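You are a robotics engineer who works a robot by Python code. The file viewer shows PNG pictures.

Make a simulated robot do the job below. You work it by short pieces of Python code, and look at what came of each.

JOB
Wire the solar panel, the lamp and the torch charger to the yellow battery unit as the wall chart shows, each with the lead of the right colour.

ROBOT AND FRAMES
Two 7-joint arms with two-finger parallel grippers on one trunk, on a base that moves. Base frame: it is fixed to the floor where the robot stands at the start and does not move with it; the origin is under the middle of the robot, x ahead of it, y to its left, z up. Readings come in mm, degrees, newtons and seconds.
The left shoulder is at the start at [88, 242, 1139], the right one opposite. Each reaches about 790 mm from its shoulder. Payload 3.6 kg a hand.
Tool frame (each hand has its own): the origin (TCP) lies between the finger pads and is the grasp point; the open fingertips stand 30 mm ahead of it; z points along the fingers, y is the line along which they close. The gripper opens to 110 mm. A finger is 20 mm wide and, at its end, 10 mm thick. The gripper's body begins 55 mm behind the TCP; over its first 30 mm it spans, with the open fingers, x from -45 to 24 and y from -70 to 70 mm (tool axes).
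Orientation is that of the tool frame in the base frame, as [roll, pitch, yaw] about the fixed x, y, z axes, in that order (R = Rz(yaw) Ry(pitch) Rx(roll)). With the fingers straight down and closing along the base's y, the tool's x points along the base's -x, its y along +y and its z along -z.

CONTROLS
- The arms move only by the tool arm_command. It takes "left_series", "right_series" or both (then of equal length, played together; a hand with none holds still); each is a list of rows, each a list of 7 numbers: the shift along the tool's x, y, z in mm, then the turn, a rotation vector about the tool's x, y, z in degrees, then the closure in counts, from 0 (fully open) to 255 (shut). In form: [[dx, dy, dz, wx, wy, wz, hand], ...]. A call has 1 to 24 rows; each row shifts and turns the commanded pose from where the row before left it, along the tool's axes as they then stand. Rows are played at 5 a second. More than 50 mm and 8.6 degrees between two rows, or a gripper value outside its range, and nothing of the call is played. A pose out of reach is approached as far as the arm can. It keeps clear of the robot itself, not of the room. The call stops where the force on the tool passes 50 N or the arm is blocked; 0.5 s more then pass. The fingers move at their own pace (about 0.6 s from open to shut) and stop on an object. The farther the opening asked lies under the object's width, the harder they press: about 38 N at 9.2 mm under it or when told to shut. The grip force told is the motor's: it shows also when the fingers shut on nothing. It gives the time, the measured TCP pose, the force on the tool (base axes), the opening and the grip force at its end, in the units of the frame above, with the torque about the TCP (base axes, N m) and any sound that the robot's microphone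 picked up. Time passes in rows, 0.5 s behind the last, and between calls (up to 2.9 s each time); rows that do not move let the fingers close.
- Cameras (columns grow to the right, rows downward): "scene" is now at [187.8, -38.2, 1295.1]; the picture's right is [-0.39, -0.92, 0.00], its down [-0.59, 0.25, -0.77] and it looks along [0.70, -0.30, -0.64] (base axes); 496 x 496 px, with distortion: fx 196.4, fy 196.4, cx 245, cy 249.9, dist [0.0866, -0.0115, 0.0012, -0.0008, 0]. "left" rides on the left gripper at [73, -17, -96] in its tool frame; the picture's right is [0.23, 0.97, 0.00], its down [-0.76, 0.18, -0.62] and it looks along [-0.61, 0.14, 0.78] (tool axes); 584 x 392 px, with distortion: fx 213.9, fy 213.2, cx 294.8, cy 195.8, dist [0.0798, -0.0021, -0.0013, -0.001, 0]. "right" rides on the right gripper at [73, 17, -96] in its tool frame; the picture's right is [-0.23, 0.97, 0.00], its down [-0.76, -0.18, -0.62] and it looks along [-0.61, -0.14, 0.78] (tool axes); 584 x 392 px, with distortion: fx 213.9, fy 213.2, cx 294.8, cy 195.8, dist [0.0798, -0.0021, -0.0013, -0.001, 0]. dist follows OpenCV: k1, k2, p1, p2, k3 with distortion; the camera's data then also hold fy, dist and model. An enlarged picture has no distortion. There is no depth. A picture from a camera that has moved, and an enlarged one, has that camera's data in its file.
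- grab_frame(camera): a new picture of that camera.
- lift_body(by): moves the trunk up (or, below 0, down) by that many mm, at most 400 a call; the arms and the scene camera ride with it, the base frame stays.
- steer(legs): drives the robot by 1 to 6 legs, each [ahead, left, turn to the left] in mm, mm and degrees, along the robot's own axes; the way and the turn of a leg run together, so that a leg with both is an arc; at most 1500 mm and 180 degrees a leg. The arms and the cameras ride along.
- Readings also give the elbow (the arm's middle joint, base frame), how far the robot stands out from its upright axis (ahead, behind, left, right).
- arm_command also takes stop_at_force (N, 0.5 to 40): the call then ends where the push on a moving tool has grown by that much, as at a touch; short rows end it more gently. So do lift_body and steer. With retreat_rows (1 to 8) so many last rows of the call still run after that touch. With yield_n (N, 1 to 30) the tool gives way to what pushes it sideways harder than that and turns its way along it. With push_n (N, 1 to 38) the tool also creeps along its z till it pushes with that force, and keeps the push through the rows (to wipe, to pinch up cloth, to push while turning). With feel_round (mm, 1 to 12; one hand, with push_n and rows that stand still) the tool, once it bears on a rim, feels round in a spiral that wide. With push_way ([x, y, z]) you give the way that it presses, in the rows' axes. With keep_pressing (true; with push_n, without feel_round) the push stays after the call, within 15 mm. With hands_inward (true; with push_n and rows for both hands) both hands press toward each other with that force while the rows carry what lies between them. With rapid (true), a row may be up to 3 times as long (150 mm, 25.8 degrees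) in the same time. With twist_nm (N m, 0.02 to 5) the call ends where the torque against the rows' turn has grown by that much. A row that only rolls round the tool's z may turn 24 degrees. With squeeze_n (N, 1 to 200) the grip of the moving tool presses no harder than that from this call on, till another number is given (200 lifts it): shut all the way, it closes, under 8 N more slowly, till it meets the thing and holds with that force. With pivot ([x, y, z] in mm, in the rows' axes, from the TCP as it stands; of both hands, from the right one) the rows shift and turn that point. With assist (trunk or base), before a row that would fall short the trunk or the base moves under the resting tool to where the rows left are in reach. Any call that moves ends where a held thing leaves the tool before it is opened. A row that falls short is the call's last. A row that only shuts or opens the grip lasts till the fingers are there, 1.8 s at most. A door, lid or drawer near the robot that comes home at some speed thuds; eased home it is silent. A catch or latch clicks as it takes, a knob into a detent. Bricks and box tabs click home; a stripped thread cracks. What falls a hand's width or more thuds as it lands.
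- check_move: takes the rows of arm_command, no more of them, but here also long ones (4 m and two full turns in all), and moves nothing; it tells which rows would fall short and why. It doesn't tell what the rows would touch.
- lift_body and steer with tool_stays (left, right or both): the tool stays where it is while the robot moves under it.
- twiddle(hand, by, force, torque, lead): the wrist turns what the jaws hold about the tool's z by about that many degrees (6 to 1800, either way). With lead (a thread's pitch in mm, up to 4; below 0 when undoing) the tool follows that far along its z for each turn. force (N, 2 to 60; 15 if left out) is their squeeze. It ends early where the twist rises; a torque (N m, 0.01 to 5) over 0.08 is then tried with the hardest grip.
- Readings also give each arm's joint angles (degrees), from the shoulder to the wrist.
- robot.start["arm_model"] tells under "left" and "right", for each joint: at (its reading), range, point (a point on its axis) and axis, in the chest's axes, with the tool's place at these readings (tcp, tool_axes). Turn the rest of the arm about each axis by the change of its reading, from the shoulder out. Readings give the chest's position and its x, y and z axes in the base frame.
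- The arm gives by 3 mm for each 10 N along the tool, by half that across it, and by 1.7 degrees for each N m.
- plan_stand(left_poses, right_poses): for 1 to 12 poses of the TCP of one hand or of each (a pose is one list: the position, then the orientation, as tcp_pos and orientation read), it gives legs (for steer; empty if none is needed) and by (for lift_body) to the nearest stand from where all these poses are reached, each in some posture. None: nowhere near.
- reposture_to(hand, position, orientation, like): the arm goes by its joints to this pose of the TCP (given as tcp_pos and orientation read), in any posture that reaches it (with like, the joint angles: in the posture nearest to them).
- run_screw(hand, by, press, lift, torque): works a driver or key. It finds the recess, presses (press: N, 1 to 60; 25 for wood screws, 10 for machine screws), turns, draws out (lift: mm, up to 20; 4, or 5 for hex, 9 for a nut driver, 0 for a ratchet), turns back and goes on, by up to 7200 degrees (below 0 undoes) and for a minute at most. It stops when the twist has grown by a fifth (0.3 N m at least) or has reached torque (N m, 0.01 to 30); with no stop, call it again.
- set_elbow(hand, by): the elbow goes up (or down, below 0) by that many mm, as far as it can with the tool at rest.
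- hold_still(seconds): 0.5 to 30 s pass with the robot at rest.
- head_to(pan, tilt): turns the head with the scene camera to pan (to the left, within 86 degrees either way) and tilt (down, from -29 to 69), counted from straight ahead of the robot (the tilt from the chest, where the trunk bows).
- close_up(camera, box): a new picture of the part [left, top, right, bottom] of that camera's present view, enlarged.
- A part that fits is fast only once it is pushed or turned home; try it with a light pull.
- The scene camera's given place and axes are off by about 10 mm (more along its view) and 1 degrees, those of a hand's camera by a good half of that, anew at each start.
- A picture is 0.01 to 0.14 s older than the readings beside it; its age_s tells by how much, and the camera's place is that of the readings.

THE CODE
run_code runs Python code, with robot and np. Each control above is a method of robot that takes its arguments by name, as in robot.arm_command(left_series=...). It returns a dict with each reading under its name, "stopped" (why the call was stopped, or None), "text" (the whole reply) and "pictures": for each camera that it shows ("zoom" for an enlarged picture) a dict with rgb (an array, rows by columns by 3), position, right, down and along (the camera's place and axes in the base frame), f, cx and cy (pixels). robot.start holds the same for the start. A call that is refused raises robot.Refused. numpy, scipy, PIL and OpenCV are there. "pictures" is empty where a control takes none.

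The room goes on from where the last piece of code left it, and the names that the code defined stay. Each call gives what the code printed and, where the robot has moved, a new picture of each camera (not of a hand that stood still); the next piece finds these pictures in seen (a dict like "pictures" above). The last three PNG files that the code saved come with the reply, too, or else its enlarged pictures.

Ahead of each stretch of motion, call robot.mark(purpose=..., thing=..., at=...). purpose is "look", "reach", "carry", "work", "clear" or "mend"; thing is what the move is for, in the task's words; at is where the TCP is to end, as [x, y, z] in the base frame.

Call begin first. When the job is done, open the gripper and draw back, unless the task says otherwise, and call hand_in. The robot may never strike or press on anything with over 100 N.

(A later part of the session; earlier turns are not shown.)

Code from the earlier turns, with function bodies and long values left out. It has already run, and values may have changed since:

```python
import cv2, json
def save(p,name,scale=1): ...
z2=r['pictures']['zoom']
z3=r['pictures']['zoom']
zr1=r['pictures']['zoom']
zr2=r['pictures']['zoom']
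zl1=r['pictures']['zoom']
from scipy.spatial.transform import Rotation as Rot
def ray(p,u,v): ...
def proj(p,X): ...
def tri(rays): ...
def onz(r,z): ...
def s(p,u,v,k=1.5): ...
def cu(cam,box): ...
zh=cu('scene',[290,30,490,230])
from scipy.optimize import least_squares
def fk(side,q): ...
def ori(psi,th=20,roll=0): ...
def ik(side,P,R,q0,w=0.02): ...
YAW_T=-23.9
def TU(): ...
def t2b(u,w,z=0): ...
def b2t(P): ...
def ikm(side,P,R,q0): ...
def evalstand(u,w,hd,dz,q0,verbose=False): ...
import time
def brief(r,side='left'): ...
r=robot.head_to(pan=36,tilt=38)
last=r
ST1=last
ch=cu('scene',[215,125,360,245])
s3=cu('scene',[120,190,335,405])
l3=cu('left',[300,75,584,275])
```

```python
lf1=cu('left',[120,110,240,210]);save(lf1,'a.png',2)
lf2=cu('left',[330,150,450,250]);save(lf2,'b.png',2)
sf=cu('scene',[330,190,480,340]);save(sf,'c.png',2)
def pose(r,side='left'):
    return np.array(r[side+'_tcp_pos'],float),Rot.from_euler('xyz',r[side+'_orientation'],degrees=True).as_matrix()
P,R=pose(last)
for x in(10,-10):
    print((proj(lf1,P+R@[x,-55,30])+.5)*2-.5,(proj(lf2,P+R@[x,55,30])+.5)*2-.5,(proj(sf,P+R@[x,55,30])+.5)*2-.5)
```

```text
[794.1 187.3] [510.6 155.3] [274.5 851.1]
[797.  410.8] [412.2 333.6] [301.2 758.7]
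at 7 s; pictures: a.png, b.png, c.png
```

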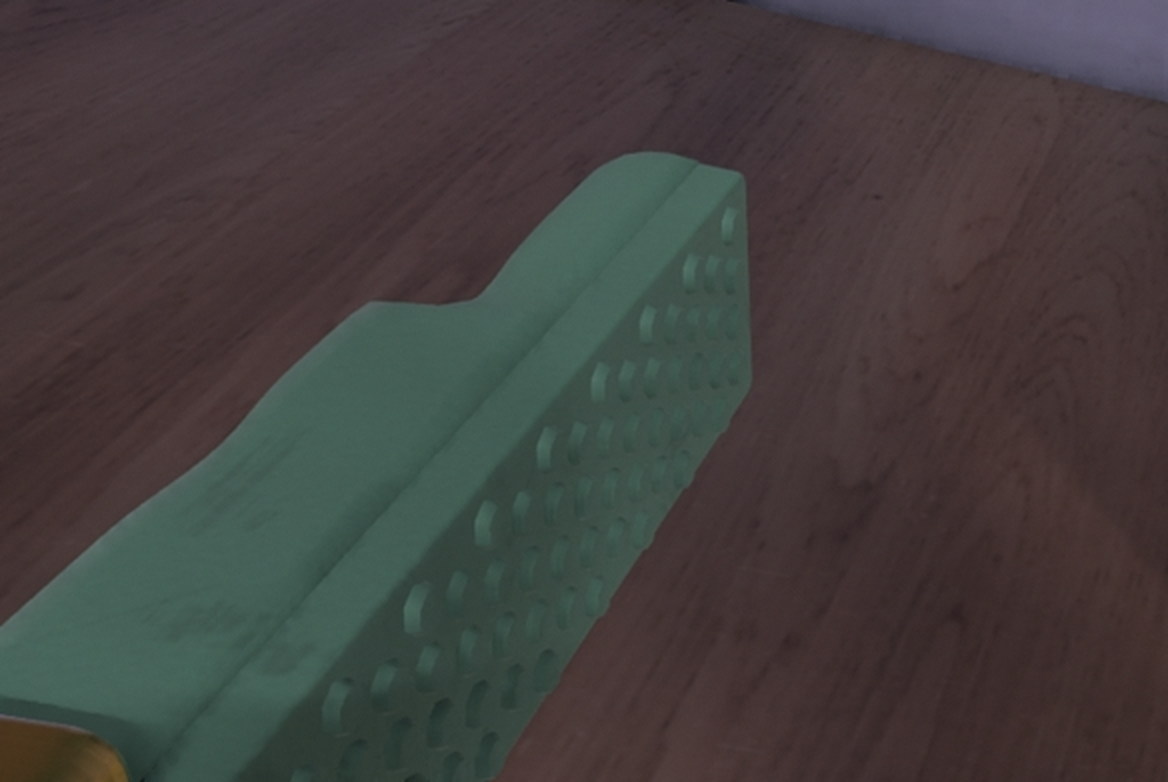

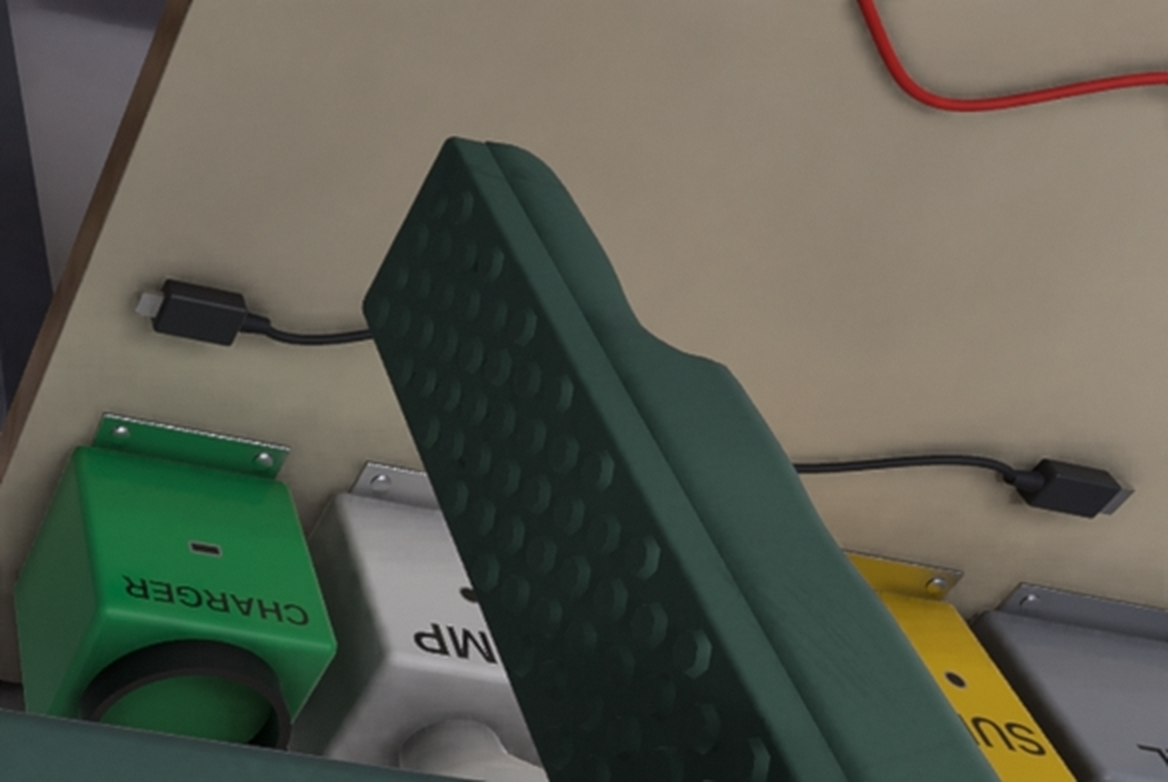

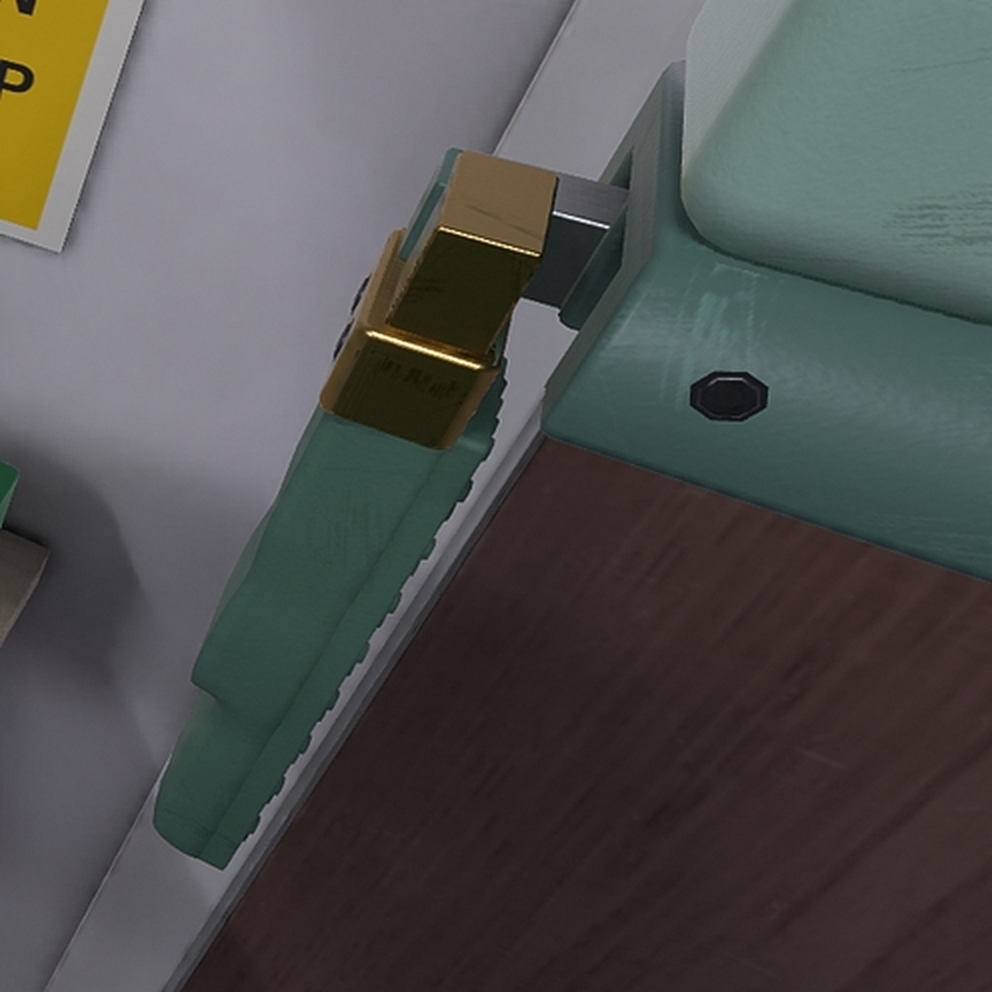

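```python
OBS=[]  # (cam, view, pic, name, u, v, sigma in native px)
TOOLOBS=[] # (cam, view, pic, Xworld, u,v,sigma)
def add(cam,view,pic,k,d,sig=0.4):
    for n,(u,v) in d.items(): OBS.append((cam,view,pic,n,(u+.5)/k-.5,(v+.5)/k-.5,sig))
def addtool(cam,view,pic,k,r,lst,sig=0.5):
    P,R=pose(r)
    for X,(u,v) in lst: TOOLOBS.append((cam,view,pic,P+R@np.array(X,float),(u+.5)/k-.5,(v+.5)/k-.5,sig))
add('scene','s1',s3,2,dict(panel=(408,210),sun=(495,251),blamp=(548,277),usb=(605,303),lamp=(704,351),charger=(833,412),NL=(24,424),NR=(641,951),pL=(373,238),pR=(445,273),bL=(482,293),bR=(612,361),lL=(664,388),lR=(724,418),cL=(782,448),cR=(853,485),blkL=(417,319),blkR=(805,533),redL=(301,454),redR=(659,703),blueL=(101,427),blueR=(411,673)))
add('left','l1',l3,2,dict(NR=(327,27),NL=(1165,261),panel=(727,651),redL=(783,348),redR=(348,243),blueL=(1056,293),blueR=(607,174)))
add('left','l1',lf2,2,dict(charger=(205,548),sun=(955,680),cR=(121,431),cL=(265,460),lR=(379,480),bL=(936,582),pR=(1031,600),blkR=(200,312),blkL=(1068,489)))
add('right','0r',zr1,1.5,dict(charger=(150,313),lamp=(322,338),usb=(466,358),blamp=(556,372),sun=(643,384),panel=(795,407),cR=(109,241),cL=(203,257),lR=(277,267),lL=(360,281),bR=(435,292),bL=(642,325),pR=(706,335),blkR=(137,165),blkL=(714,263)))
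add('right','0r',zr2,1.5,dict(NR=(62,33),NL=(872,220),redR=(122,230),blueR=(339,158),blueL=(773,252)))
add('scene','0s',z3,1,dict(NR=(467,375),NL=(14,362),panel=(128,179),redR=(405,306),redL=(183,299),blueL=(66,339),blueR=(317,346)))
add('scene','0s',z2,1,dict(charger=(404,280),lamp=(321,277.5),usb=(249.5,276),blamp=(203.5,274.5),blkR=(425,343)))
add('left','0l',zl1,1.5,dict(redR=(184,163),blueR=(388,187),redL=(567,366),blueL=(731,386),blkR=(141,301),NL=(800,388),charger=(121,398)))
addtool('left',None,lf1,2,last,[((10,-55.1,30),(745,172)),((-10,-55.1,30),(752,388))],0.8)
addtool('left',None,lf2,2,last,[((10,55.1,30),(449,135)),((-10,55.1,30),(360,307))],0.8)
addtool('scene','s1',sf,2,last,[((10,55.1,30),(223,871))],1.5)
def corr(pic,*ds):
    q=dict(pic);M=np.array([pic['right'],pic['down'],pic['along']],float).T
    U_,_,Vt=np.linalg.svd(M);M=U_@Vt
    pos=np.array(pic['position'],float)
    for d in ds:
        pos=pos+M@d[:3];M=M@cv2.Rodrigues(np.radians(d[3:6]))[0]
    q['position']=pos;q['right'],q['down'],q['along']=M.T
    return q
CAL={c:np.zeros(6) for c in('scene','left','right')};PT={};VW={}
def BA(extra=None,verbose=True):
    names=sorted({o[3] for o in OBS if len({p[1] for p in OBS if p[3]==o[3]})>1})
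    views=sorted({o[1] for o in OBS}|{o[1] for o in TOOLOBS if o[1]})
    cams=['scene','left','right']
    for n in names:
        if n not in PT: PT[n]=tri([ray(corr(o[2],CAL[o[0]]),o[4],o[5]) for o in OBS if o[3]==n])[0]
    x0=np.r_[np.concatenate([CAL[c] for c in cams]),np.concatenate([VW.get(v,np.zeros(6)) for v in views]),np.concatenate([PT[n] for n in names]),0,0,0]
    def un(x):
        C={c:x[6*i:6*i+6] for i,c in enumerate(cams)};k=18
        V={v:x[k+6*i:k+6*i+6] for i,v in enumerate(views)};k+=6*len(views)
        X={n:x[k+3*i:k+3*i+3] for i,n in enumerate(names)}
        return C,V,X,x[-3:]
    obs=[o for o in OBS if o[3] in names]
    def f(x):
        C,V,X,od=un(x);res=[];cache={}
        Ro=cv2.Rodrigues(np.radians([0,0,od[2]]))[0]
        for cam,view,pic,n,u,v,sg in obs+TOOLOBS:
            key=(id(pic),view)
            if key not in cache: cache[key]=corr(pic,C[cam],V[view]) if view else corr(pic,C[cam])
            Xw=X[n] if isinstance(n,str) else n
            if view and view[0]=='0': Xw=Ro@Xw+[od[0],od[1],0]
            res.append((proj(cache[key],Xw)-[u,v])/(pic['f']/205)/sg)
        res.append(C['scene']/[8,8,14,1,1,1]);res.append(C['left']/[5,5,7,.6,.6,.6]);res.append(C['right']/[5,5,7,.6,.6,.6])
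        for v in views: res.append(V[v]/(np.array([1,1,1,.12,.12,.12])*(1.5 if v[0] in'0s' else .6)))
        res.append(od/[4,4,.4])
        if extra: res.append(np.array(extra(X)))
        return np.concatenate(res)
    s_=least_squares(f,x0,loss='soft_l1',f_scale=2,max_nfev=15)
    C,V,X,od=un(s_.x);CAL.update(C);VW.update(V);PT.update(X)
    sd=np.sqrt(np.diag(np.linalg.inv(s_.jac.T@s_.jac)));Cs,_,Xs,_=un(sd)
    with np.printoptions(precision=2):
        print('cost',round(s_.cost,1),'n',len(s_.fun),'od',od)
        for c in cams: print(c,CAL[c],Cs[c])
        for i,o in enumerate(obs+TOOLOBS):
            e=s_.fun[2*i:2*i+2]
            if np.abs(e).max()>2.2: print('big',o[0],o[1],o[3],e)
    if verbose:
        for n in names:
            if verbose is True or n in verbose: print(n,PT[n],b2t(PT[n]),Xs[n])
    return s_
s_=BA()
```

```text
cost 317.2 n 213 od [ 0.88 -0.4   0.15]
scene [ 0.74 -0.2   1.48 -0.08  0.3  -0.92] [3.33 2.7  2.77 0.36 0.4  0.32]
left [ 1.76  1.47 -1.41 -0.05  0.73  0.57] [0.99 0.96 0.84 0.35 0.32 0.24]
right [-0.26 -0.68 -0.3   0.11  0.41 -0.33] [3.1  3.12 2.77 0.38 0.4  0.32]
big scene s1 NL [ 6.02 -1.08]
big scene s1 NR [ 2.42 -4.28]
big scene s1 pR [-2.77  1.79]
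big scene s1 bL [-2.38  1.71]
big scene s1 lR [-1.76  2.42]
big scene s1 cL [-2.52  1.65]
big scene s1 cR [-1.64  2.56]
big scene s1 redL [ 4.58 -0.52]
big scene s1 redR [ 2.45 -2.33]
big scene s1 blueL [ 6.26 -1.21]
big scene s1 blueR [ 5.22 -3.27]
big left l1 NL [ 2.52 -0.77]
big left l1 redL [ 3.47 -1.31]
big left l1 blueL [ 3.04 -0.93]
big left l1 blueR [2.78 0.17]
big left l1 sun [-8.48 -0.37]
big left l1 cR [-6.12  0.17]
big left l1 cL [-6.9 -0.1]
big left l1 lR [-6.7  -0.13]
big left l1 bL [-8.82 -0.01]
big left l1 pR [-9.08  0.05]
big left l1 blkL [-10.36  -0.76]
big right 0r charger [-3.34 -1.85]
big right 0r blkR [-3.11 -1.76]
big right 0r blkL [2.44 1.3 ]
big right 0r redR [-3.11 -1.78]
big right 0r blueR [-3.11 -1.5 ]
big right 0r blueL [-2.5   0.37]
big scene 0s NR [-6.39  5.33]
big scene 0s NL [ 5.45 -0.91]
big scene 0s panel [-3.04  1.15]
big scene 0s redL [2.9  0.36]
big scene 0s blueL [ 5.82 -1.08]
big left 0l blueR [ 2.5  -0.53]
big left 0l blueL [4.39 0.31]
big left 0l blkR [-2.77  1.26]
big left 0l NL [3.78 0.6 ]
big left 0l charger [-2.59  1.79]
big scene s1 [ 373.35 -464.86 1127.12] [2.84 0.46]
NL [600.4  73.6 820.6] [ -1.   -4.3 820.6] [5.2 6.6 6.3]
NR [ 398.3 -385.9  800.8] [501.   -3.  800.8] [2.7 2.5 6.3]
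bL [ 875.6 -155.8  763. ] [ 97.3 340.2 763. ] [36.4 14.4 32.4]
bR [ 767.3 -297.2  810.6] [270.5 298.5 810.6] [22.1  5.  21.8]
blamp [ 790.  -242.3  867.5] [211.1 297.  867.5] [7.3 4.1 5.7]
blkL [ 844.1 -104.3  748.3] [ 63.  290.6 748.3] [32.9 17.  31.8]
blkR [ 629.8 -448.2  820.8] [464.2 233.9 820.8] [4.9 2.6 5.4]
blueL [604.7  14.5 828.4] [ 51.4  23.5 828.4] [5.1 6.  6. ]
blueR [ 489.2 -246.9  824.4] [337.1  23.9 824.4] [3.2 3.4 4.8]
cL [ 736.5 -431.7  777.5] [406.  324.8 777.5] [15.6  4.1 17.5]
cR [ 709.3 -483.6  780.2] [464.4 320.9 780.2] [13.9  4.8 16.7]
charger [ 697.2 -457.3  861. ] [445.3 299.2 861. ] [5.6 2.7 5.1]
lL [ 750.7 -339.9  807.5] [316.2 300.6 807.5] [19.3  3.8 19.8]
lR [ 758.1 -388.   775. ] [357.2 326.9 775. ] [18.4  3.7 20.1]
lamp [ 734.3 -366.2  866.4] [346.9 296.2 866.4] [6.7 3.2 5.8]
pR [ 899.2 -111.3  760.1] [ 47.1 343.7 760.1] [41.8 18.9 35.9]
panel [ 866.7 -103.5  854.3] [ 53.1 310.8 854.3] [8.6 5.9 6.2]
redL [ 613.1 -124.8  827.9] [175.3  87.6 827.9] [4.7 4.3 5.4]
redR [ 502.5 -377.1  823.1] [450.8  88.8 823.1] [3.3 2.6 4.8]
sun [ 877.8 -171.2  811.7] [110.5 348.4 811.7] [36.  13.1 28.8]
usb [ 767.6 -290.5  867.5] [264.2 296.1 867.5] [7.  3.7 5.7]
at 7 s; pictures: none, as the robot has not moved
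```

```python
rawL=ST1['pictures']['left'] if 'left' in ST1['pictures'] else robot.grab_frame(camera='left')['pictures']['left']
rawS=robot.grab_frame(camera='scene')['pictures']['scene']
def toraw(raw,pic,u,v,k):
    o,d=s(pic,u,v,k);return proj(raw,o+500*d)
print(toraw(rawL,l3,611,632,2),toraw(rawL,lf2,955,680,2))
print(toraw(rawL,l3,231,565,2),toraw(rawL,lf2,205,548,2))
for n,p in dict(l3=l3,lf2=lf2,lf1=lf1,zl1=zl1,zr1=zr1,zr2=zr2,s3=s3,z2=z2,z3=z3,sf=sf,ch=ch).items(): print(n,p['f'],p['cx'],p['cy'],p['rgb'].shape,p['position'],list(p['along']),list(p.keys()))
def warp(raw,pic):
    h,w=pic['rgb'].shape[:2]
    K=np.array([[raw['f'],0,raw['cx']],[0,raw['fy'],raw['cy']],[0,0,1]]);K2=np.array([[pic['f'],0,pic['cx']],[0,pic['f'],pic['cy']],[0,0,1]])
    m1,m2=cv2.initUndistortRectifyMap(K,np.array(raw['dist']),None,K2,(w,h),cv2.CV_32FC1)
    return cv2.remap(raw['rgb'],m1,m2,cv2.INTER_CUBIC)
for raw,pic in((rawL,l3),(rawL,lf2),(rawL,lf1),(rawS,s3),(rawS,ch),(rawS,sf)):
    a=cv2.cvtColor(warp(raw,pic),cv2.COLOR_RGB2GRAY).astype(np.float32);b=cv2.cvtColor(pic['rgb'],cv2.COLOR_RGB2GRAY).astype(np.float32)
    M=np.eye(2,3,dtype=np.float32)
    for g in(21,7): cc,M=cv2.findTransformECC(a,b,M,cv2.MOTION_AFFINE,(3,200,1e-7),None,g)
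    with np.printoptions(precision=4): print(cc,M.ravel())
```

```text
[439.  237.7] [439.1 237.9]
[338.9 219.7] [339.  219.9]
l3 425.4 27.8 234.8 (391, 584, 3) [ 287.7 -506.6 1251.8] [np.float64(0.6118), np.float64(-0.1122), np.float64(-0.783)] ['position', 'right', 'down', 'along', 'f', 'cx', 'cy', 'age_s', 'rgb']
lf2 840.3 -70.9 179.1 (391, 584, 3) [ 287.7 -506.6 1251.8] [np.float64(0.6118), np.float64(-0.1122), np.float64(-0.783)] ['position', 'right', 'down', 'along', 'f', 'cx', 'cy', 'age_s', 'rgb']
lf1 848.8 728.9 335.0 (391, 584, 3) [ 287.7 -506.6 1251.8] [np.float64(0.6118), np.float64(-0.1122), np.float64(-0.783)] ['position', 'right', 'down', 'along', 'f', 'cx', 'cy', 'age_s', 'rgb']
zl1 427.6 514.5 263.4 (391, 584, 3) [ 274.   -42.1 1252.8] [np.float64(0.6054), np.float64(0.1435), np.float64(-0.7828)] ['position', 'right', 'down', 'along', 'f', 'cx', 'cy', 'age_s', 'rgb']
zr1 643.0 134.0 153.3 (391, 584, 3) [ 363.  -350.3 1238.3] [np.float64(0.6065), np.float64(-0.1405), np.float64(-0.7826)] ['position', 'right', 'down', 'along', 'f', 'cx', 'cy', 'age_s', 'rgb']
zr2 451.8 73.1 308.2 (391, 584, 3) [ 363.  -350.3 1238.3] [np.float64(0.6065), np.float64(-0.1405), np.float64(-0.7826)] ['position', 'right', 'down', 'along', 'f', 'cx', 'cy', 'age_s', 'rgb']
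s3 467.0 286.4 142.8 (496, 496, 3) [ 239.2 -376.6 1298.3] [np.float64(0.7688), np.float64(0.1692), np.float64(-0.6167)] ['position', 'right', 'down', 'along', 'f', 'cx', 'cy', 'age_s', 'rgb']
z2 657.4 247.7 347.0 (496, 496, 3) [ 187.8  -38.2 1295.1] [np.float64(0.7044), np.float64(-0.3011), np.float64(-0.6427)] ['position', 'right', 'down', 'along', 'f', 'cx', 'cy', 'age_s', 'rgb']
z3 497.4 259.6 235.5 (496, 496, 3) [ 187.8  -38.2 1295.1] [np.float64(0.7044), np.float64(-0.3011), np.float64(-0.6427)] ['position', 'right', 'down', 'along', 'f', 'cx', 'cy', 'age_s', 'rgb']
sf 667.1 -259.5 199.3 (496, 496, 3) [ 239.2 -376.6 1298.3] [np.float64(0.7688), np.float64(0.1692), np.float64(-0.6167)] ['position', 'right', 'down', 'along', 'f', 'cx', 'cy', 'age_s', 'rgb']
ch 685.9 104.4 467.9 (496, 496, 3) [ 239.2 -376.6 1298.3] [np.float64(0.7688), np.float64(0.1692), np.float64(-0.6167)] ['position', 'right', 'down', 'along', 'f', 'cx', 'cy', 'age_s', 'rgb']
0.7754546698395224 [ 1.0021 -0.0024  0.4214 -0.0011  0.996   1.2177]
0.9917876332354235 [ 0.9983 -0.0011  1.327  -0.0006  0.9995  0.8997]
0.9776906262896662 [ 0.9999 -0.0002  1.4158 -0.004   0.9998  1.5221]
0.9926307493862577 [ 0.9997  0.0002  0.5391 -0.0001  0.9998  0.4943]
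0.9813047501806377 [0.9995 0.0008 0.8441 0.0001 0.9992 1.1136]
0.99344028716412 [ 0.9998  0.0003  0.8433 -0.      0.9992  0.9059]
at 7 s; pictures: none, as the robot has not moved
```

```python
import scipy.optimize as so
OBS=[o[:4]+(o[4]+.5,o[5]+.5,o[6]) for o in OBS];TOOLOBS=[o[:4]+(o[4]+.5,o[5]+.5,o[6]) for o in TOOLOBS]
def add(cam,view,pic,k,d,sig=0.4):
    for n,(u,v) in d.items(): OBS.append((cam,view,pic,n,(u+.5)/k,(v+.5)/k,sig))
def addtool(cam,view,pic,k,r,lst,sig=0.5):
    P,R=pose(r)
    for X,(u,v) in lst: TOOLOBS.append((cam,view,pic,P+R@np.array(X,float),(u+.5)/k,(v+.5)/k,sig))
def least_squares(f,x0,**kw):
    if kw.get('loss')=='soft_l1':
        x=np.array(x0,float)
        for it in range(8):
            r0=f(x);J=np.empty((len(r0),len(x)))
            for i in range(len(x)):
                y=x.copy();y[i]+=1e-3;J[:,i]=(f(y)-r0)/1e-3
            w=np.ones(len(r0)) if it<2 else 1/np.sqrt(np.maximum(1,np.abs(r0)/2))
            dx=np.linalg.lstsq(J*w[:,None],-r0*w,rcond=None)[0];x+=dx
            if it>=2 and np.abs(dx).max()<.03: break
        r0=f(x)
        return so.OptimizeResult(x=x,fun=r0,jac=J,cost=float(r0@r0/2))
    return so.least_squares(f,x0,**kw)
t=time.time();s_=BA();print(time.time()-t)
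```

```text
cost 15.6 n 213 od [0.53 0.9  0.07]
scene [12.57  3.64 15.58  0.06  0.13 -0.98] [2.27 2.19 1.82 0.32 0.31 0.26]
left [ 4.38  2.34 -2.37  0.1   0.01  0.15] [0.78 0.87 0.73 0.32 0.26 0.2 ]
right [-5.05 -3.32  0.55  0.19 -0.11 -0.33] [2.77 2.76 2.42 0.36 0.34 0.28]
NL [598.1  62.2 818.7] [ 10.4  -1.9 818.7] [4.4 5.2 5.3]
NR [ 394.9 -392.4  819.1] [508.4  -3.4 819.1] [2.2 1.6 4.3]
bL [ 800.5 -194.9  824.8] [163.5 287.4 824.8] [7.9 4.4 6.8]
bR [ 748.4 -310.7  824.3] [290.5 286.7 824.3] [18.   3.7 18. ]
blamp [ 784.2 -254.4  864.9] [224.5 296.6 864.9] [6.2 3.1 5. ]
blkL [ 765.4 -155.   819.1] [141.2 239.1 819.1] [7.3 4.8 6.7]
blkR [ 624.9 -452.9  825.7] [470.5 231.4 825.7] [4.1 2.  4.5]
blueL [602.3   4.  826.8] [ 61.9  25.6 826.8] [4.2 4.6 4.9]
blueR [ 486.7 -255.2  827.4] [345.7  24.9 827.4] [2.8 2.4 4.1]
cL [ 693.6 -434.8  824.2] [426.1 286.8 824.2] [5.8 2.2 6. ]
cR [ 671.3 -481.7  824.5] [478.1 285.5 824.5] [5.5 2.2 5.9]
charger [ 691.5 -461.6  865.1] [451.5 295.7 865.1] [4.7 2.1 4.2]
lL [ 736.5 -351.3  817.8] [332.5 292.2 817.8] [15.6  2.7 16.1]
lR [ 710.8 -395.7  824. ] [383.4 286.7 824. ] [6.1 2.4 6.1]
lamp [ 730.3 -376.4  864.6] [357.9 296.7 864.6] [5.7 2.4 5. ]
pR [ 818.6 -157.4  823.8] [121.9 288.7 823.8] [8.3 5.  7. ]
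panel [ 845.7 -120.1  862.7] [ 76.8 298.3 862.7] [6.6 4.3 5. ]
redL [ 612.  -133.4  826.9] [183.6  90.2 826.9] [4.  3.4 4.5]
redR [ 499.2 -383.2  828.9] [457.7  88.2 828.9] [2.9 1.8 4.1]
sun [ 804.2 -207.4  865.5] [173.4 295.9 865.5] [7.7 4.2 6.1]
usb [ 762.5 -302.   865.1] [276.8 296.  865.1] [6.  2.8 5. ]
0.40106630325317383
at 7 s; pictures: none, as the robot has not moved
```

```python
def C(pic,cam,view=None): return corr(pic,CAL[cam],*( [VW[view]] if view in VW else []))
def sr(pic,u,v,k=2): return ray(pic,(u+.5)/k,(v+.5)/k)
def onplane(r,P0,n):
    o,d=r;return o+d*((np.array(P0)-o)@n)/(d@n)
U,W=TU()
c3=C(s3,'scene','s1')
for n,uv in dict(yelTR=(640,252),yelTL=(470,180),lampTL=(662,285),lampTR=(764,327),chgTL=(785,345),chgTR=(906,395),panFL=(355,143),panFR=(460,189)).items():
    print(n,b2t(onplane(sr(c3,*uv),t2b(0,296),W)))
P,R=pose(last)
def tool(X,r=None):
    P,R=pose(r or last);return R.T@(X-P)
# hand geometry from right hand picture
czh=C(zh,'scene','0s');Pr,Rr=pose(robot.start,'right')
im=cv2.resize(zh['rgb'],None,fx=2,fy=2,interpolation=cv2.INTER_CUBIC)
def drawbox(im,pic,k,P,R,lo,hi,col=(255,0,0)):
    import itertools
    cs=list(itertools.product(*zip(lo,hi)))
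    for a,b in itertools.combinations(cs,2):
        if sum(x!=y for x,y in zip(a,b))==1:
            pa,pb=[tuple(int(round(v)) for v in (proj(pic,P+R@np.array(c,float))*k-.5)*16) for c in(a,b)]
            cv2.line(im,pa,pb,col,1,cv2.LINE_AA,4)
drawbox(im,czh,2,Pr,Rr,(-24,-70,-72),(24,70,-55))
drawbox(im,czh,2,Pr,Rr,(-30,-70,-102),(30,70,-72),(255,255,0))
drawbox(im,czh,2,Pr,Rr,(60,-5,-135),(105,42,-85),(0,0,255))
save(im,'a.png')
zb=cu('scene',[185,235,245,295]);save(zb,'b.png',2)
```

```text
yelTR [302.  296.  922.1]
yelTL [151.5 296.  920.6]
lampTL [320.9 296.  903.4]
lampTR [396.3 296.  906.2]
chgTL [412.  296.  899.6]
chgTR [489.2 296.  902.8]
panFL [ 26.5 296.  907.9]
panFR [140.7 296.  908.5]
at 7 s; pictures: a.png, b.png
```

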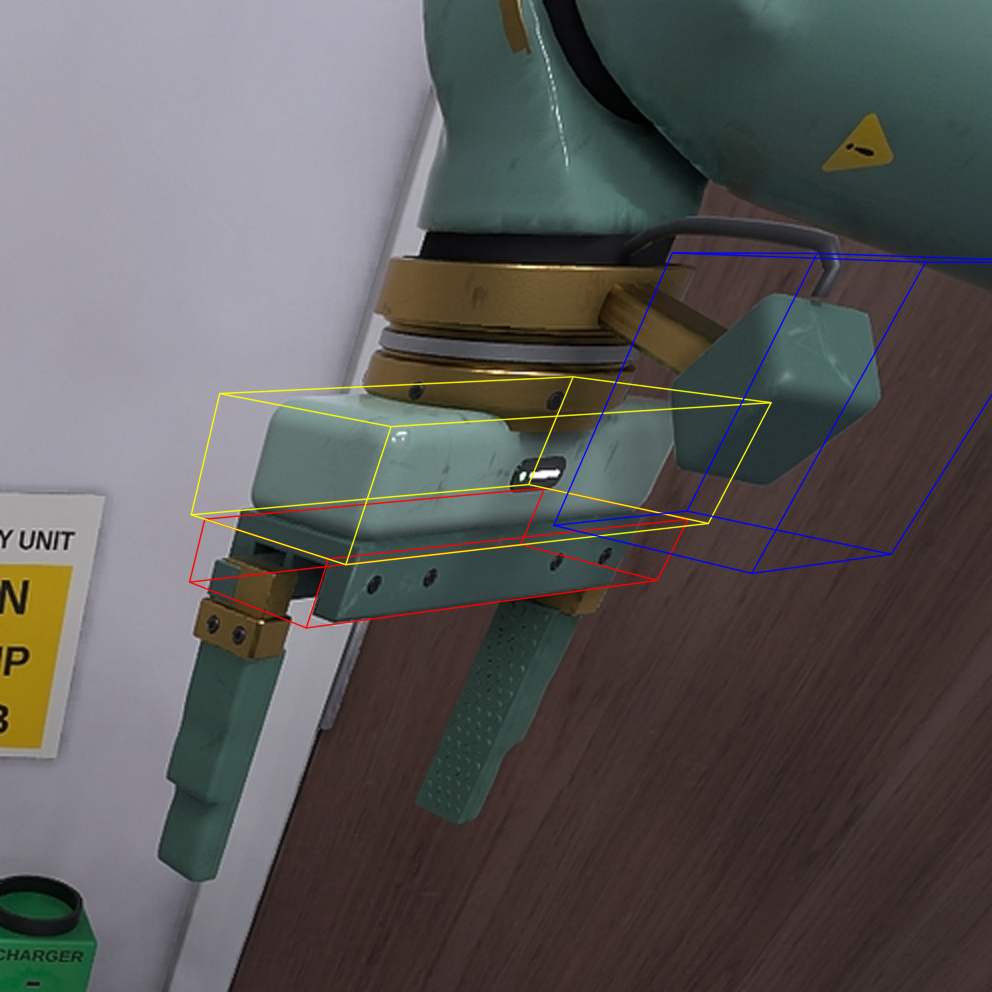

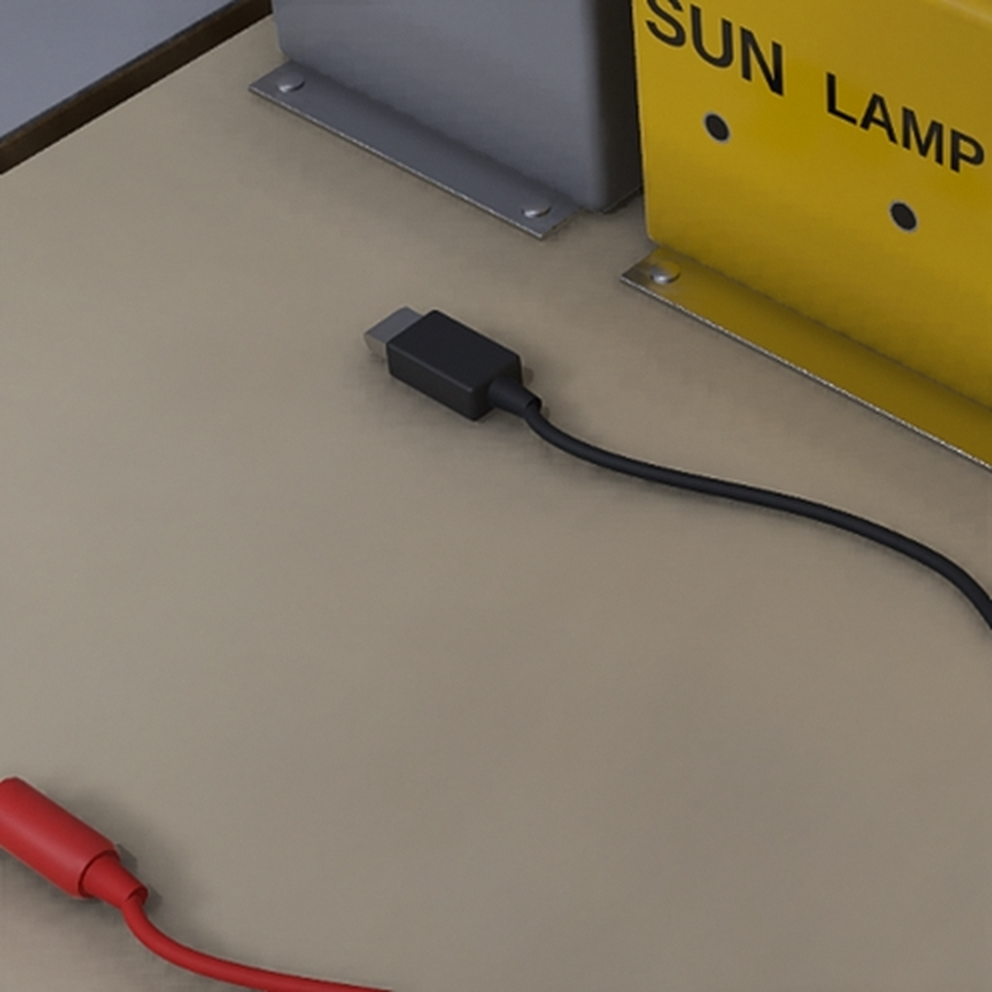

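```python
from scipy.spatial.transform import Slerp
from scipy.interpolate import PchipInterpolator
csf=C(sf,'scene','s1');print('rail corner',tool(onplane(sr(csf,541,433),P+R@[0,0,-55],R[:,2])))
czb=C(zb,'scene','s1')
for n,uv,z in(('a',(386,345),831),('b',(434,309),831),('c',(521,357),831),('d',(476,393),831),('d0',(476,420),820),('t1',(365,331),828),('t2',(404,306),828)): print(n,b2t(onz(sr(czb,*uv),z)))
def cnt(wd): return float(np.clip(255*(1-wd/110),0,255))
CMD=list(pose(last));HAND=0.
def rows_from(poses,hands,start=None):
    P,R=start or CMD;out=[]
    for (P2,R2),h in zip(poses,hands):
        out.append([float(v) for v in np.r_[R.T@(P2-P),Rot.from_matrix(R.T@R2).as_rotvec(degrees=True),h]]);P,R=P2,R2
    return out
def path(wps,vmax=40,amax=8.0,nmin=2,ease=True,start=None):
    ps=[tuple(start or CMD)]+list(wps)
    d=[max(np.linalg.norm(b[0]-a[0])/vmax,np.degrees(Rot.from_matrix(a[1].T@b[1]).magnitude())/amax,1e-3) for a,b in zip(ps,ps[1:])]
    t=np.r_[0,np.cumsum(d)]
    fp=PchipInterpolator(t,np.array([p[0] for p in ps]));fr=Slerp(t,Rot.from_matrix(np.array([p[1] for p in ps])))
    tt=np.linspace(0,t[-1],400);pp=fp(tt);rr=fr(tt)
    ds=np.maximum(np.linalg.norm(np.diff(pp,axis=0),axis=1)/vmax,np.degrees((rr[:-1].inv()*rr[1:]).magnitude())/amax)+1e-9
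    S=np.r_[0,np.cumsum(ds)];n=max(nmin,1)
    while True:
        w=np.ones(n)
        if ease and n>=4: w[0]=.5;w[-1]=.35;w[-2]=.75
        if w.sum()>=S[-1]: break
        n+=1
    ti=np.clip(np.interp(np.cumsum(w)/w.sum()*S[-1],S,tt),0,t[-1])
    return [(fp(x),fr(x).as_matrix()) for x in ti]
def play(poses,hand=None,hands=None,**kw):
    global last,HAND
    if hands is None:
        hands=[HAND]*len(poses) if hand is None else list(np.linspace(HAND,hand,len(poses)+1)[1:])
    for i in range(0,len(poses),24):
        r=robot.arm_command(left_series=rows_from(poses[i:i+24],hands[i:i+24]),**kw);last=r
        HAND=hands[i:i+24][-1]
        CMD[:]=poses[i:i+24][-1]
        P,R=pose(r);brief(r)
        print('  err',P-CMD[0],Rot.from_matrix(R@CMD[1].T).as_rotvec(degrees=True),'F uwz',np.array([U,W,[0,0,1]])@r['left_ft_force'])
        ex=[l for l in r['text'].split('\n') if not l.startswith(('left_','right_','time_s','trunk','robot x','stands','chest','head'))]
        if ex: print('  ',ex)
        if r['stopped'] or 'push_n' in kw or 'yield_n' in kw:
            CMD[:]=[P,R]
            if r['stopped']: break
    return r
def gpose(u,w,z,h,th=15,roll=0,G=(0,0,26)):
    R=ori(h+YAW_T,th,roll);return t2b(u,w,z)-R@np.array(G,float),R
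def chk(poses): print(robot.check_move(left_series=rows_from(poses,[HAND]*len(poses)))['text'])
mid=gpose(330,160,965,50);pre=gpose(152,222,880,90,15,3)
print(b2t(pre[0]+pre[1]@[0,-58,-60]),b2t(pre[0]+pre[1]@[0,0,26]))
p1=path([mid]);p2=path([pre],start=mid);print(len(p1),len(p2));chk(p1+p2)
```

```text
rail corner [ 23.2  55.1 -55. ]
a [136.7 225.9 831. ]
b [136.1 241.2 831. ]
c [162.5 240.9 831. ]
d [163.2 226.3 831. ]
d0 [159.8 228.5 820. ]
t1 [126.8 228.9 828. ]
t2 [127.4 240.4 828. ]
[174.3 284.3 959.9] [152. 222. 880.]
11 7
every row is in reach
at 7 s; pictures: scene
```

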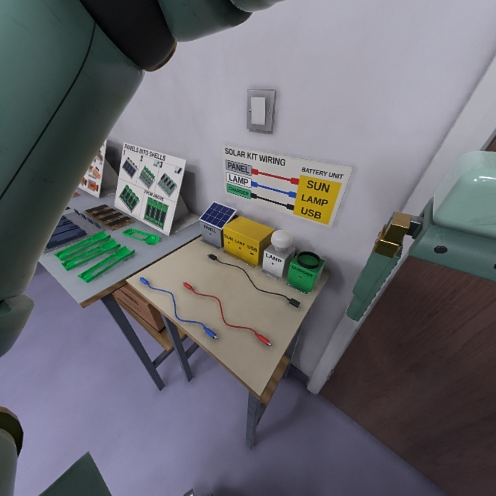

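```python
robot.mark(purpose='reach',thing='black lead, USB plug',at=[float(v) for v in gpose(151,233,825,90)[0]])
mid=gpose(335,150,960,40)
r=play(path([mid]),hand=cnt(36));ST2=r
rawL2=r['pictures']['left'];rawS2=r['pictures']['scene']
save(rawL2,'a.png',2)
```

```text
t 9.3 stopped None pos [599.6, -297.3, 983.8] ori [-180.0, 15.1, -164.0] F [0.2, 0.9, 0.0] T [-0.01, 0.0, 0.01] w 35.8 gf 0.1 q [127.8, 53.8, -116.7, 119.9, 116.4, -98.0, 133.4]
  err [ 0.6  0.6 -1.3] [ 0.  -0.1 -0.1] F uwz [-0.9 -0.2  0. ]
   ["left joints allow a turn about the tool's z of: [340.0, -40.0]"]
Traceback (most recent call last):
  File "code17", line 4, in <module>
    rawL2=r['pictures']['left'];rawS2=r['pictures']['scene']
          ~~~~~~~~~~~~~^^^^^^^^
KeyError: 'left'
at 9 s; pictures: scene, left
```

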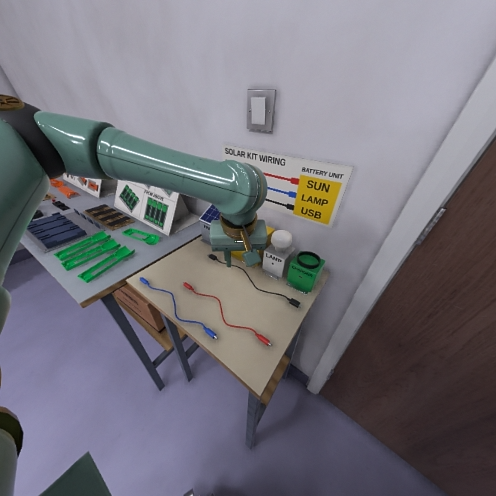

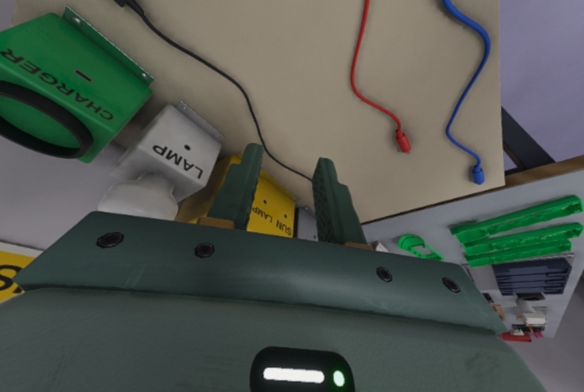

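```python
rawL2=seen['left'];rawS2=seen['scene']
m1=cu('left',[50,0,230,160]);save(m1,'a.png',2)
m2=cu('left',[225,135,365,235]);save(m2,'b.png',2)
m3=cu('left',[380,110,520,205]);save(m3,'c.png',2)
for m in(m1,m2,m3):
    c=C(m,'left')
    print({n:tuple(int(v) for v in proj(c,X)*2) for n,X in PT.items() if 0<proj(c,X)[0]<584 and 0<proj(c,X)[1]<391})
```

```text
{'bR': (1051, 742), 'cL': (574, 352), 'cR': (291, 115), 'charger': (309, 371), 'lL': (926, 639), 'lR': (757, 501), 'lamp': (772, 700)}
{'bL': (573, 490), 'bR': (172, 157), 'blamp': (344, 514), 'blkL': (796, 451), 'pR': (670, 571), 'sun': (505, 628), 'usb': (149, 376)}
{'NL': (1004, 606), 'blueL': (822, 542), 'redL': (247, 266)}
at 9 s; pictures: a.png, b.png, c.png
```

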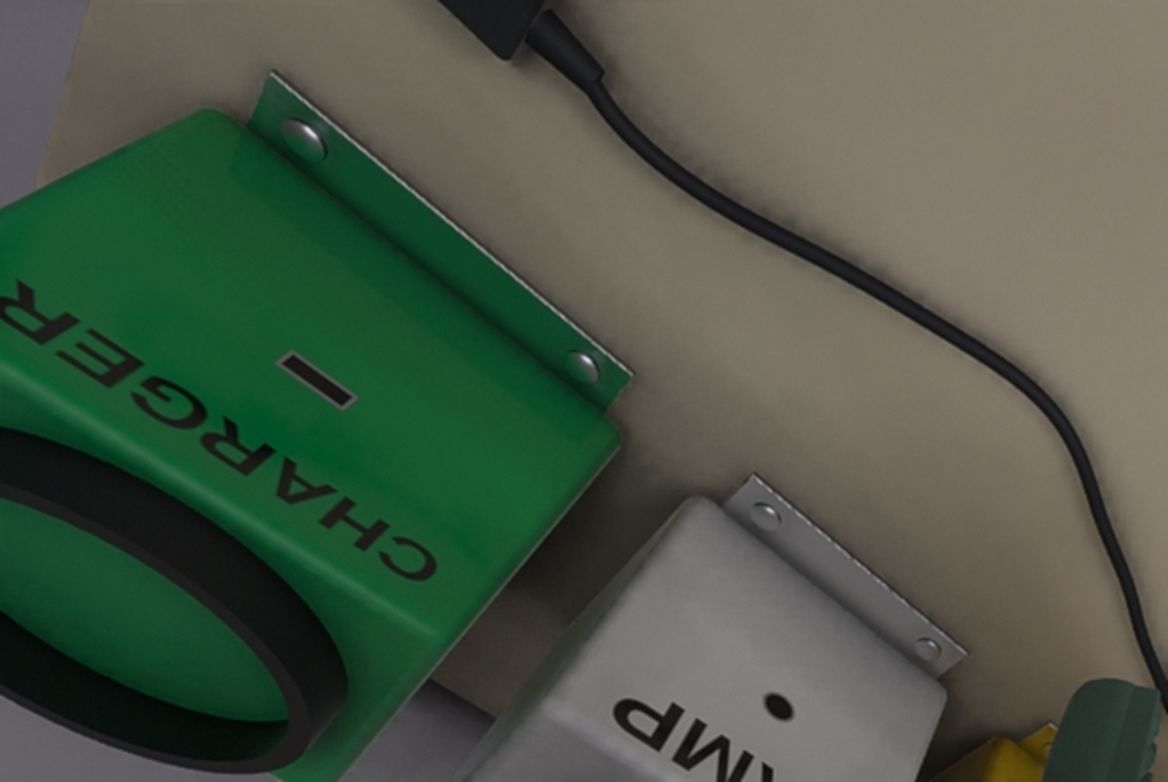

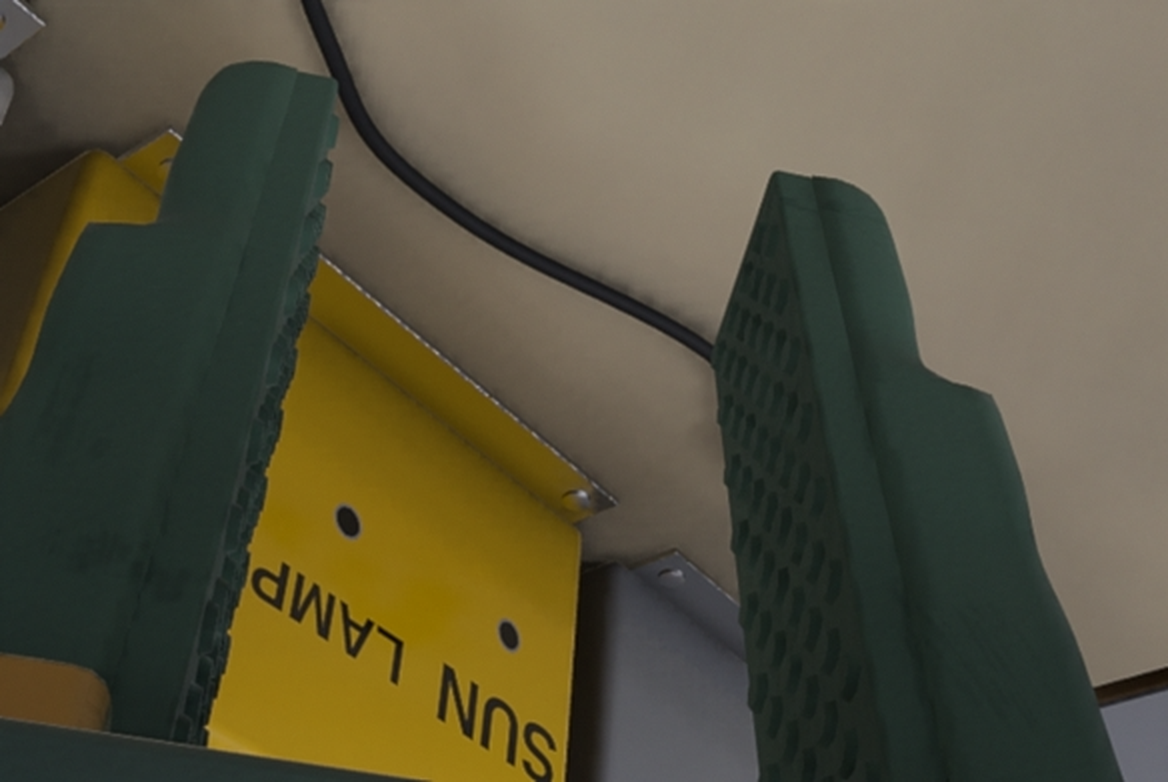

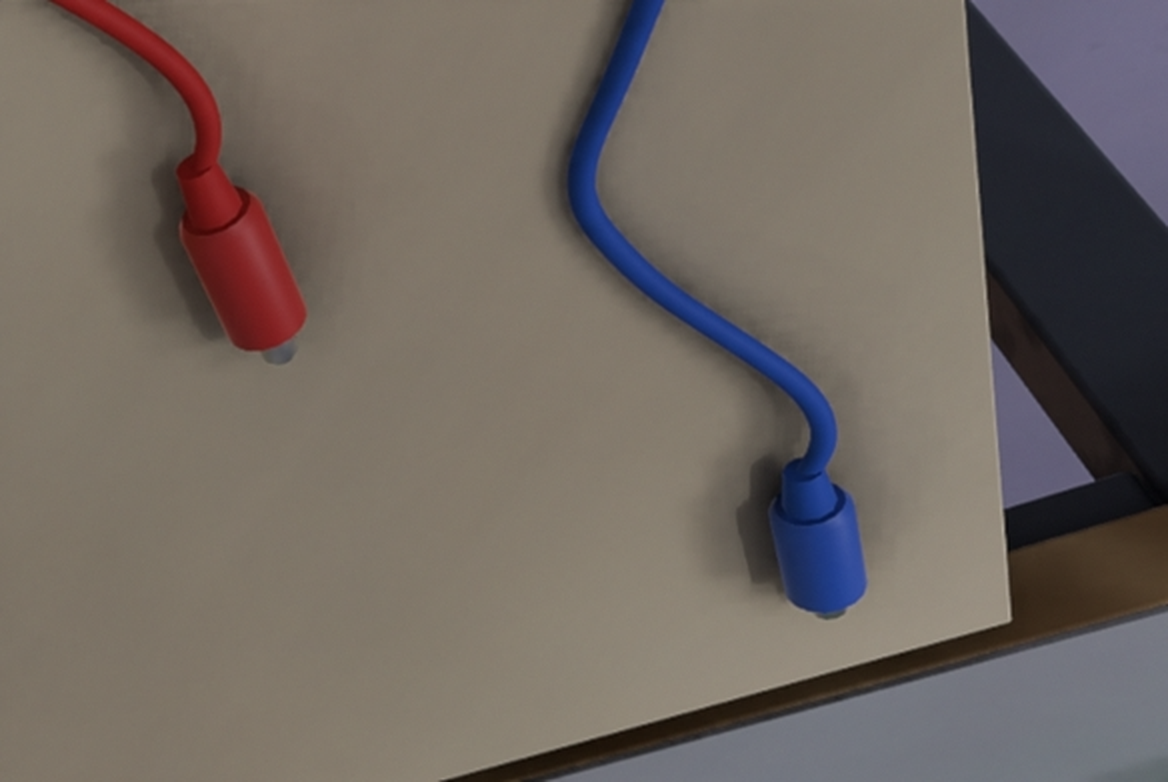

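```python
add('left','l2',m1,2,dict(cR=(303,138),cL=(583,366),charger=(316,380),lR=(766,516),lL=(928,649),lamp=(779,706)),0.3)
add('left','l2',m2,2,dict(blamp=(348,522),sun=(509,636),bL=(577,499),pR=(671,576)),0.3)
add('left','l2',m3,2,dict(redL=(242,268),blueL=(818,549),NL=(1011,622)))
addtool('left',None,m2,2,last,[((10,-17.9,30),(339,79)),((10,17.9,30),(774,170)),((-10,17.9,30),(711,358))],0.6)
OBS=[o for o in OBS if not(o[1]=='s1' and o[3] in('sun','blamp','pL','pR','bL','blkL'))]
add('scene','s1',zb,2,dict(sun=(717,127),blamp=(903,216),pL=(290,81),pR=(537,209),bL=(663,271),blkL=(454,364)),0.2)
def planar(X):
    so_=[X[n] for n in('panel','sun','blamp','usb','lamp','charger')];sc_=[X[n] for n in('pL','pR','bL','bR','lL','lR','cL','cR') if n in X]
    res=[]
    d=X['charger']-X['sun'];n_=np.array([-d[1],d[0],0]);n_/=np.linalg.norm(n_)
    for g in(so_,sc_):
        m=np.mean(g,0)
        for p in g: res+=[(p-m)[2]/0.7,(p-m)@n_/1.5]
    return res
s_=BA()
sg=cu('scene',[195,205,285,295]);save(sg,'a.png',2)
P,R=pose(last);c=C(sg,'scene','s1')
for X in((10,17.9,30),(10,-17.9,30),(-10,17.9,30)): print(proj(c,P+R@X)*2)
print(sg['position'],s3['position'])
```

```text
cost 37.8 n 251 od [0.15 0.32 0.07]
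scene [13.77  4.58 16.49  0.16 -0.05 -0.88] [2.11 2.04 1.67 0.23 0.23 0.22]
left [ 3.41  1.18 -1.53 -0.01  0.15  0.2 ] [0.46 0.54 0.65 0.19 0.15 0.17]
right [-5.91 -3.76  1.52  0.1   0.08 -0.3 ] [2.51 2.6  2.15 0.29 0.27 0.25]
big left None [ 592.9  -280.6   952.23] [-2.23 -1.68]
big left None [ 611.46 -275.28  957.44] [-2.22 -1.37]
NL [598.4  62.9 820.2] [  9.7  -1.9 820.2] [1.5 1.9 2. ]
NR [ 396.4 -391.7  816.5] [507.2  -2.3 816.5] [1.1 0.9 2.1]
bL [ 807.1 -190.6  820.7] [156.9 291.7 820.7] [5.  2.6 4.3]
bR [ 753.7 -308.9  820.1] [286.6 290.8 820.1] [17.5  2.8 17.5]
blamp [ 785.7 -252.8  864.4] [222.5 297.3 864.4] [3.  1.4 2.4]
blkL [ 764.9 -155.3  821.1] [141.7 238.7 821.1] [4.8 2.8 4.5]
blkR [ 627.3 -452.2  823.5] [468.9 233.2 823.5] [1.7 1.1 1.9]
blueL [603.6   5.6 826.4] [ 60.   26.1 826.4] [1.4 1.7 1.8]
blueR [ 488.2 -254.   825.9] [344.1  25.8 825.9] [1.1 1.  1.7]
cL [ 698.  -433.9  820.4] [423.6 290.5 820.4] [2.  1.2 2.2]
cR [ 676.2 -481.5  820.9] [475.9 289.9 820.9] [1.7 1.2 1.9]
charger [ 693.5 -460.9  863.1] [450.1 297.3 863.1] [1.7 1.1 1.7]
lL [ 740.3 -350.   815.6] [329.7 295.2 815.6] [7.9 1.1 8.4]
lR [ 717.7 -394.3  818.3] [379.3 292.5 818.3] [2.4 1.1 2.7]
lamp [ 732.4 -374.9  862.6] [355.7 298.1 862.6] [3.2 1.1 3. ]
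pR [ 822.9 -154.3  821.1] [117.3 291.4 821.1] [4.8 2.8 4. ]
panel [ 847.2 -118.5  862.9] [ 74.7 299.1 862.9] [3.  2.  2.5]
redL [ 613.5 -132.3  825.4] [182.   91.1 825.4] [1.3 1.4 1.7]
redR [ 501.1 -382.3  826.6] [456.2  89.6 826.6] [1.2 0.9 1.7]
sun [ 807.5 -205.1  864.1] [169.9 297.9 864.1] [4.5 2.2 3.4]
usb [ 764.3 -300.6  864.4] [274.8 297.1 864.4] [3.4 1.3 2.9]
[401.6 688.2]
[562.1 683.9]
[401.  613.6]
[ 239.3 -376.4 1298. ] [ 239.2 -376.6 1298.3]
at 9 s; pictures: a.png
```

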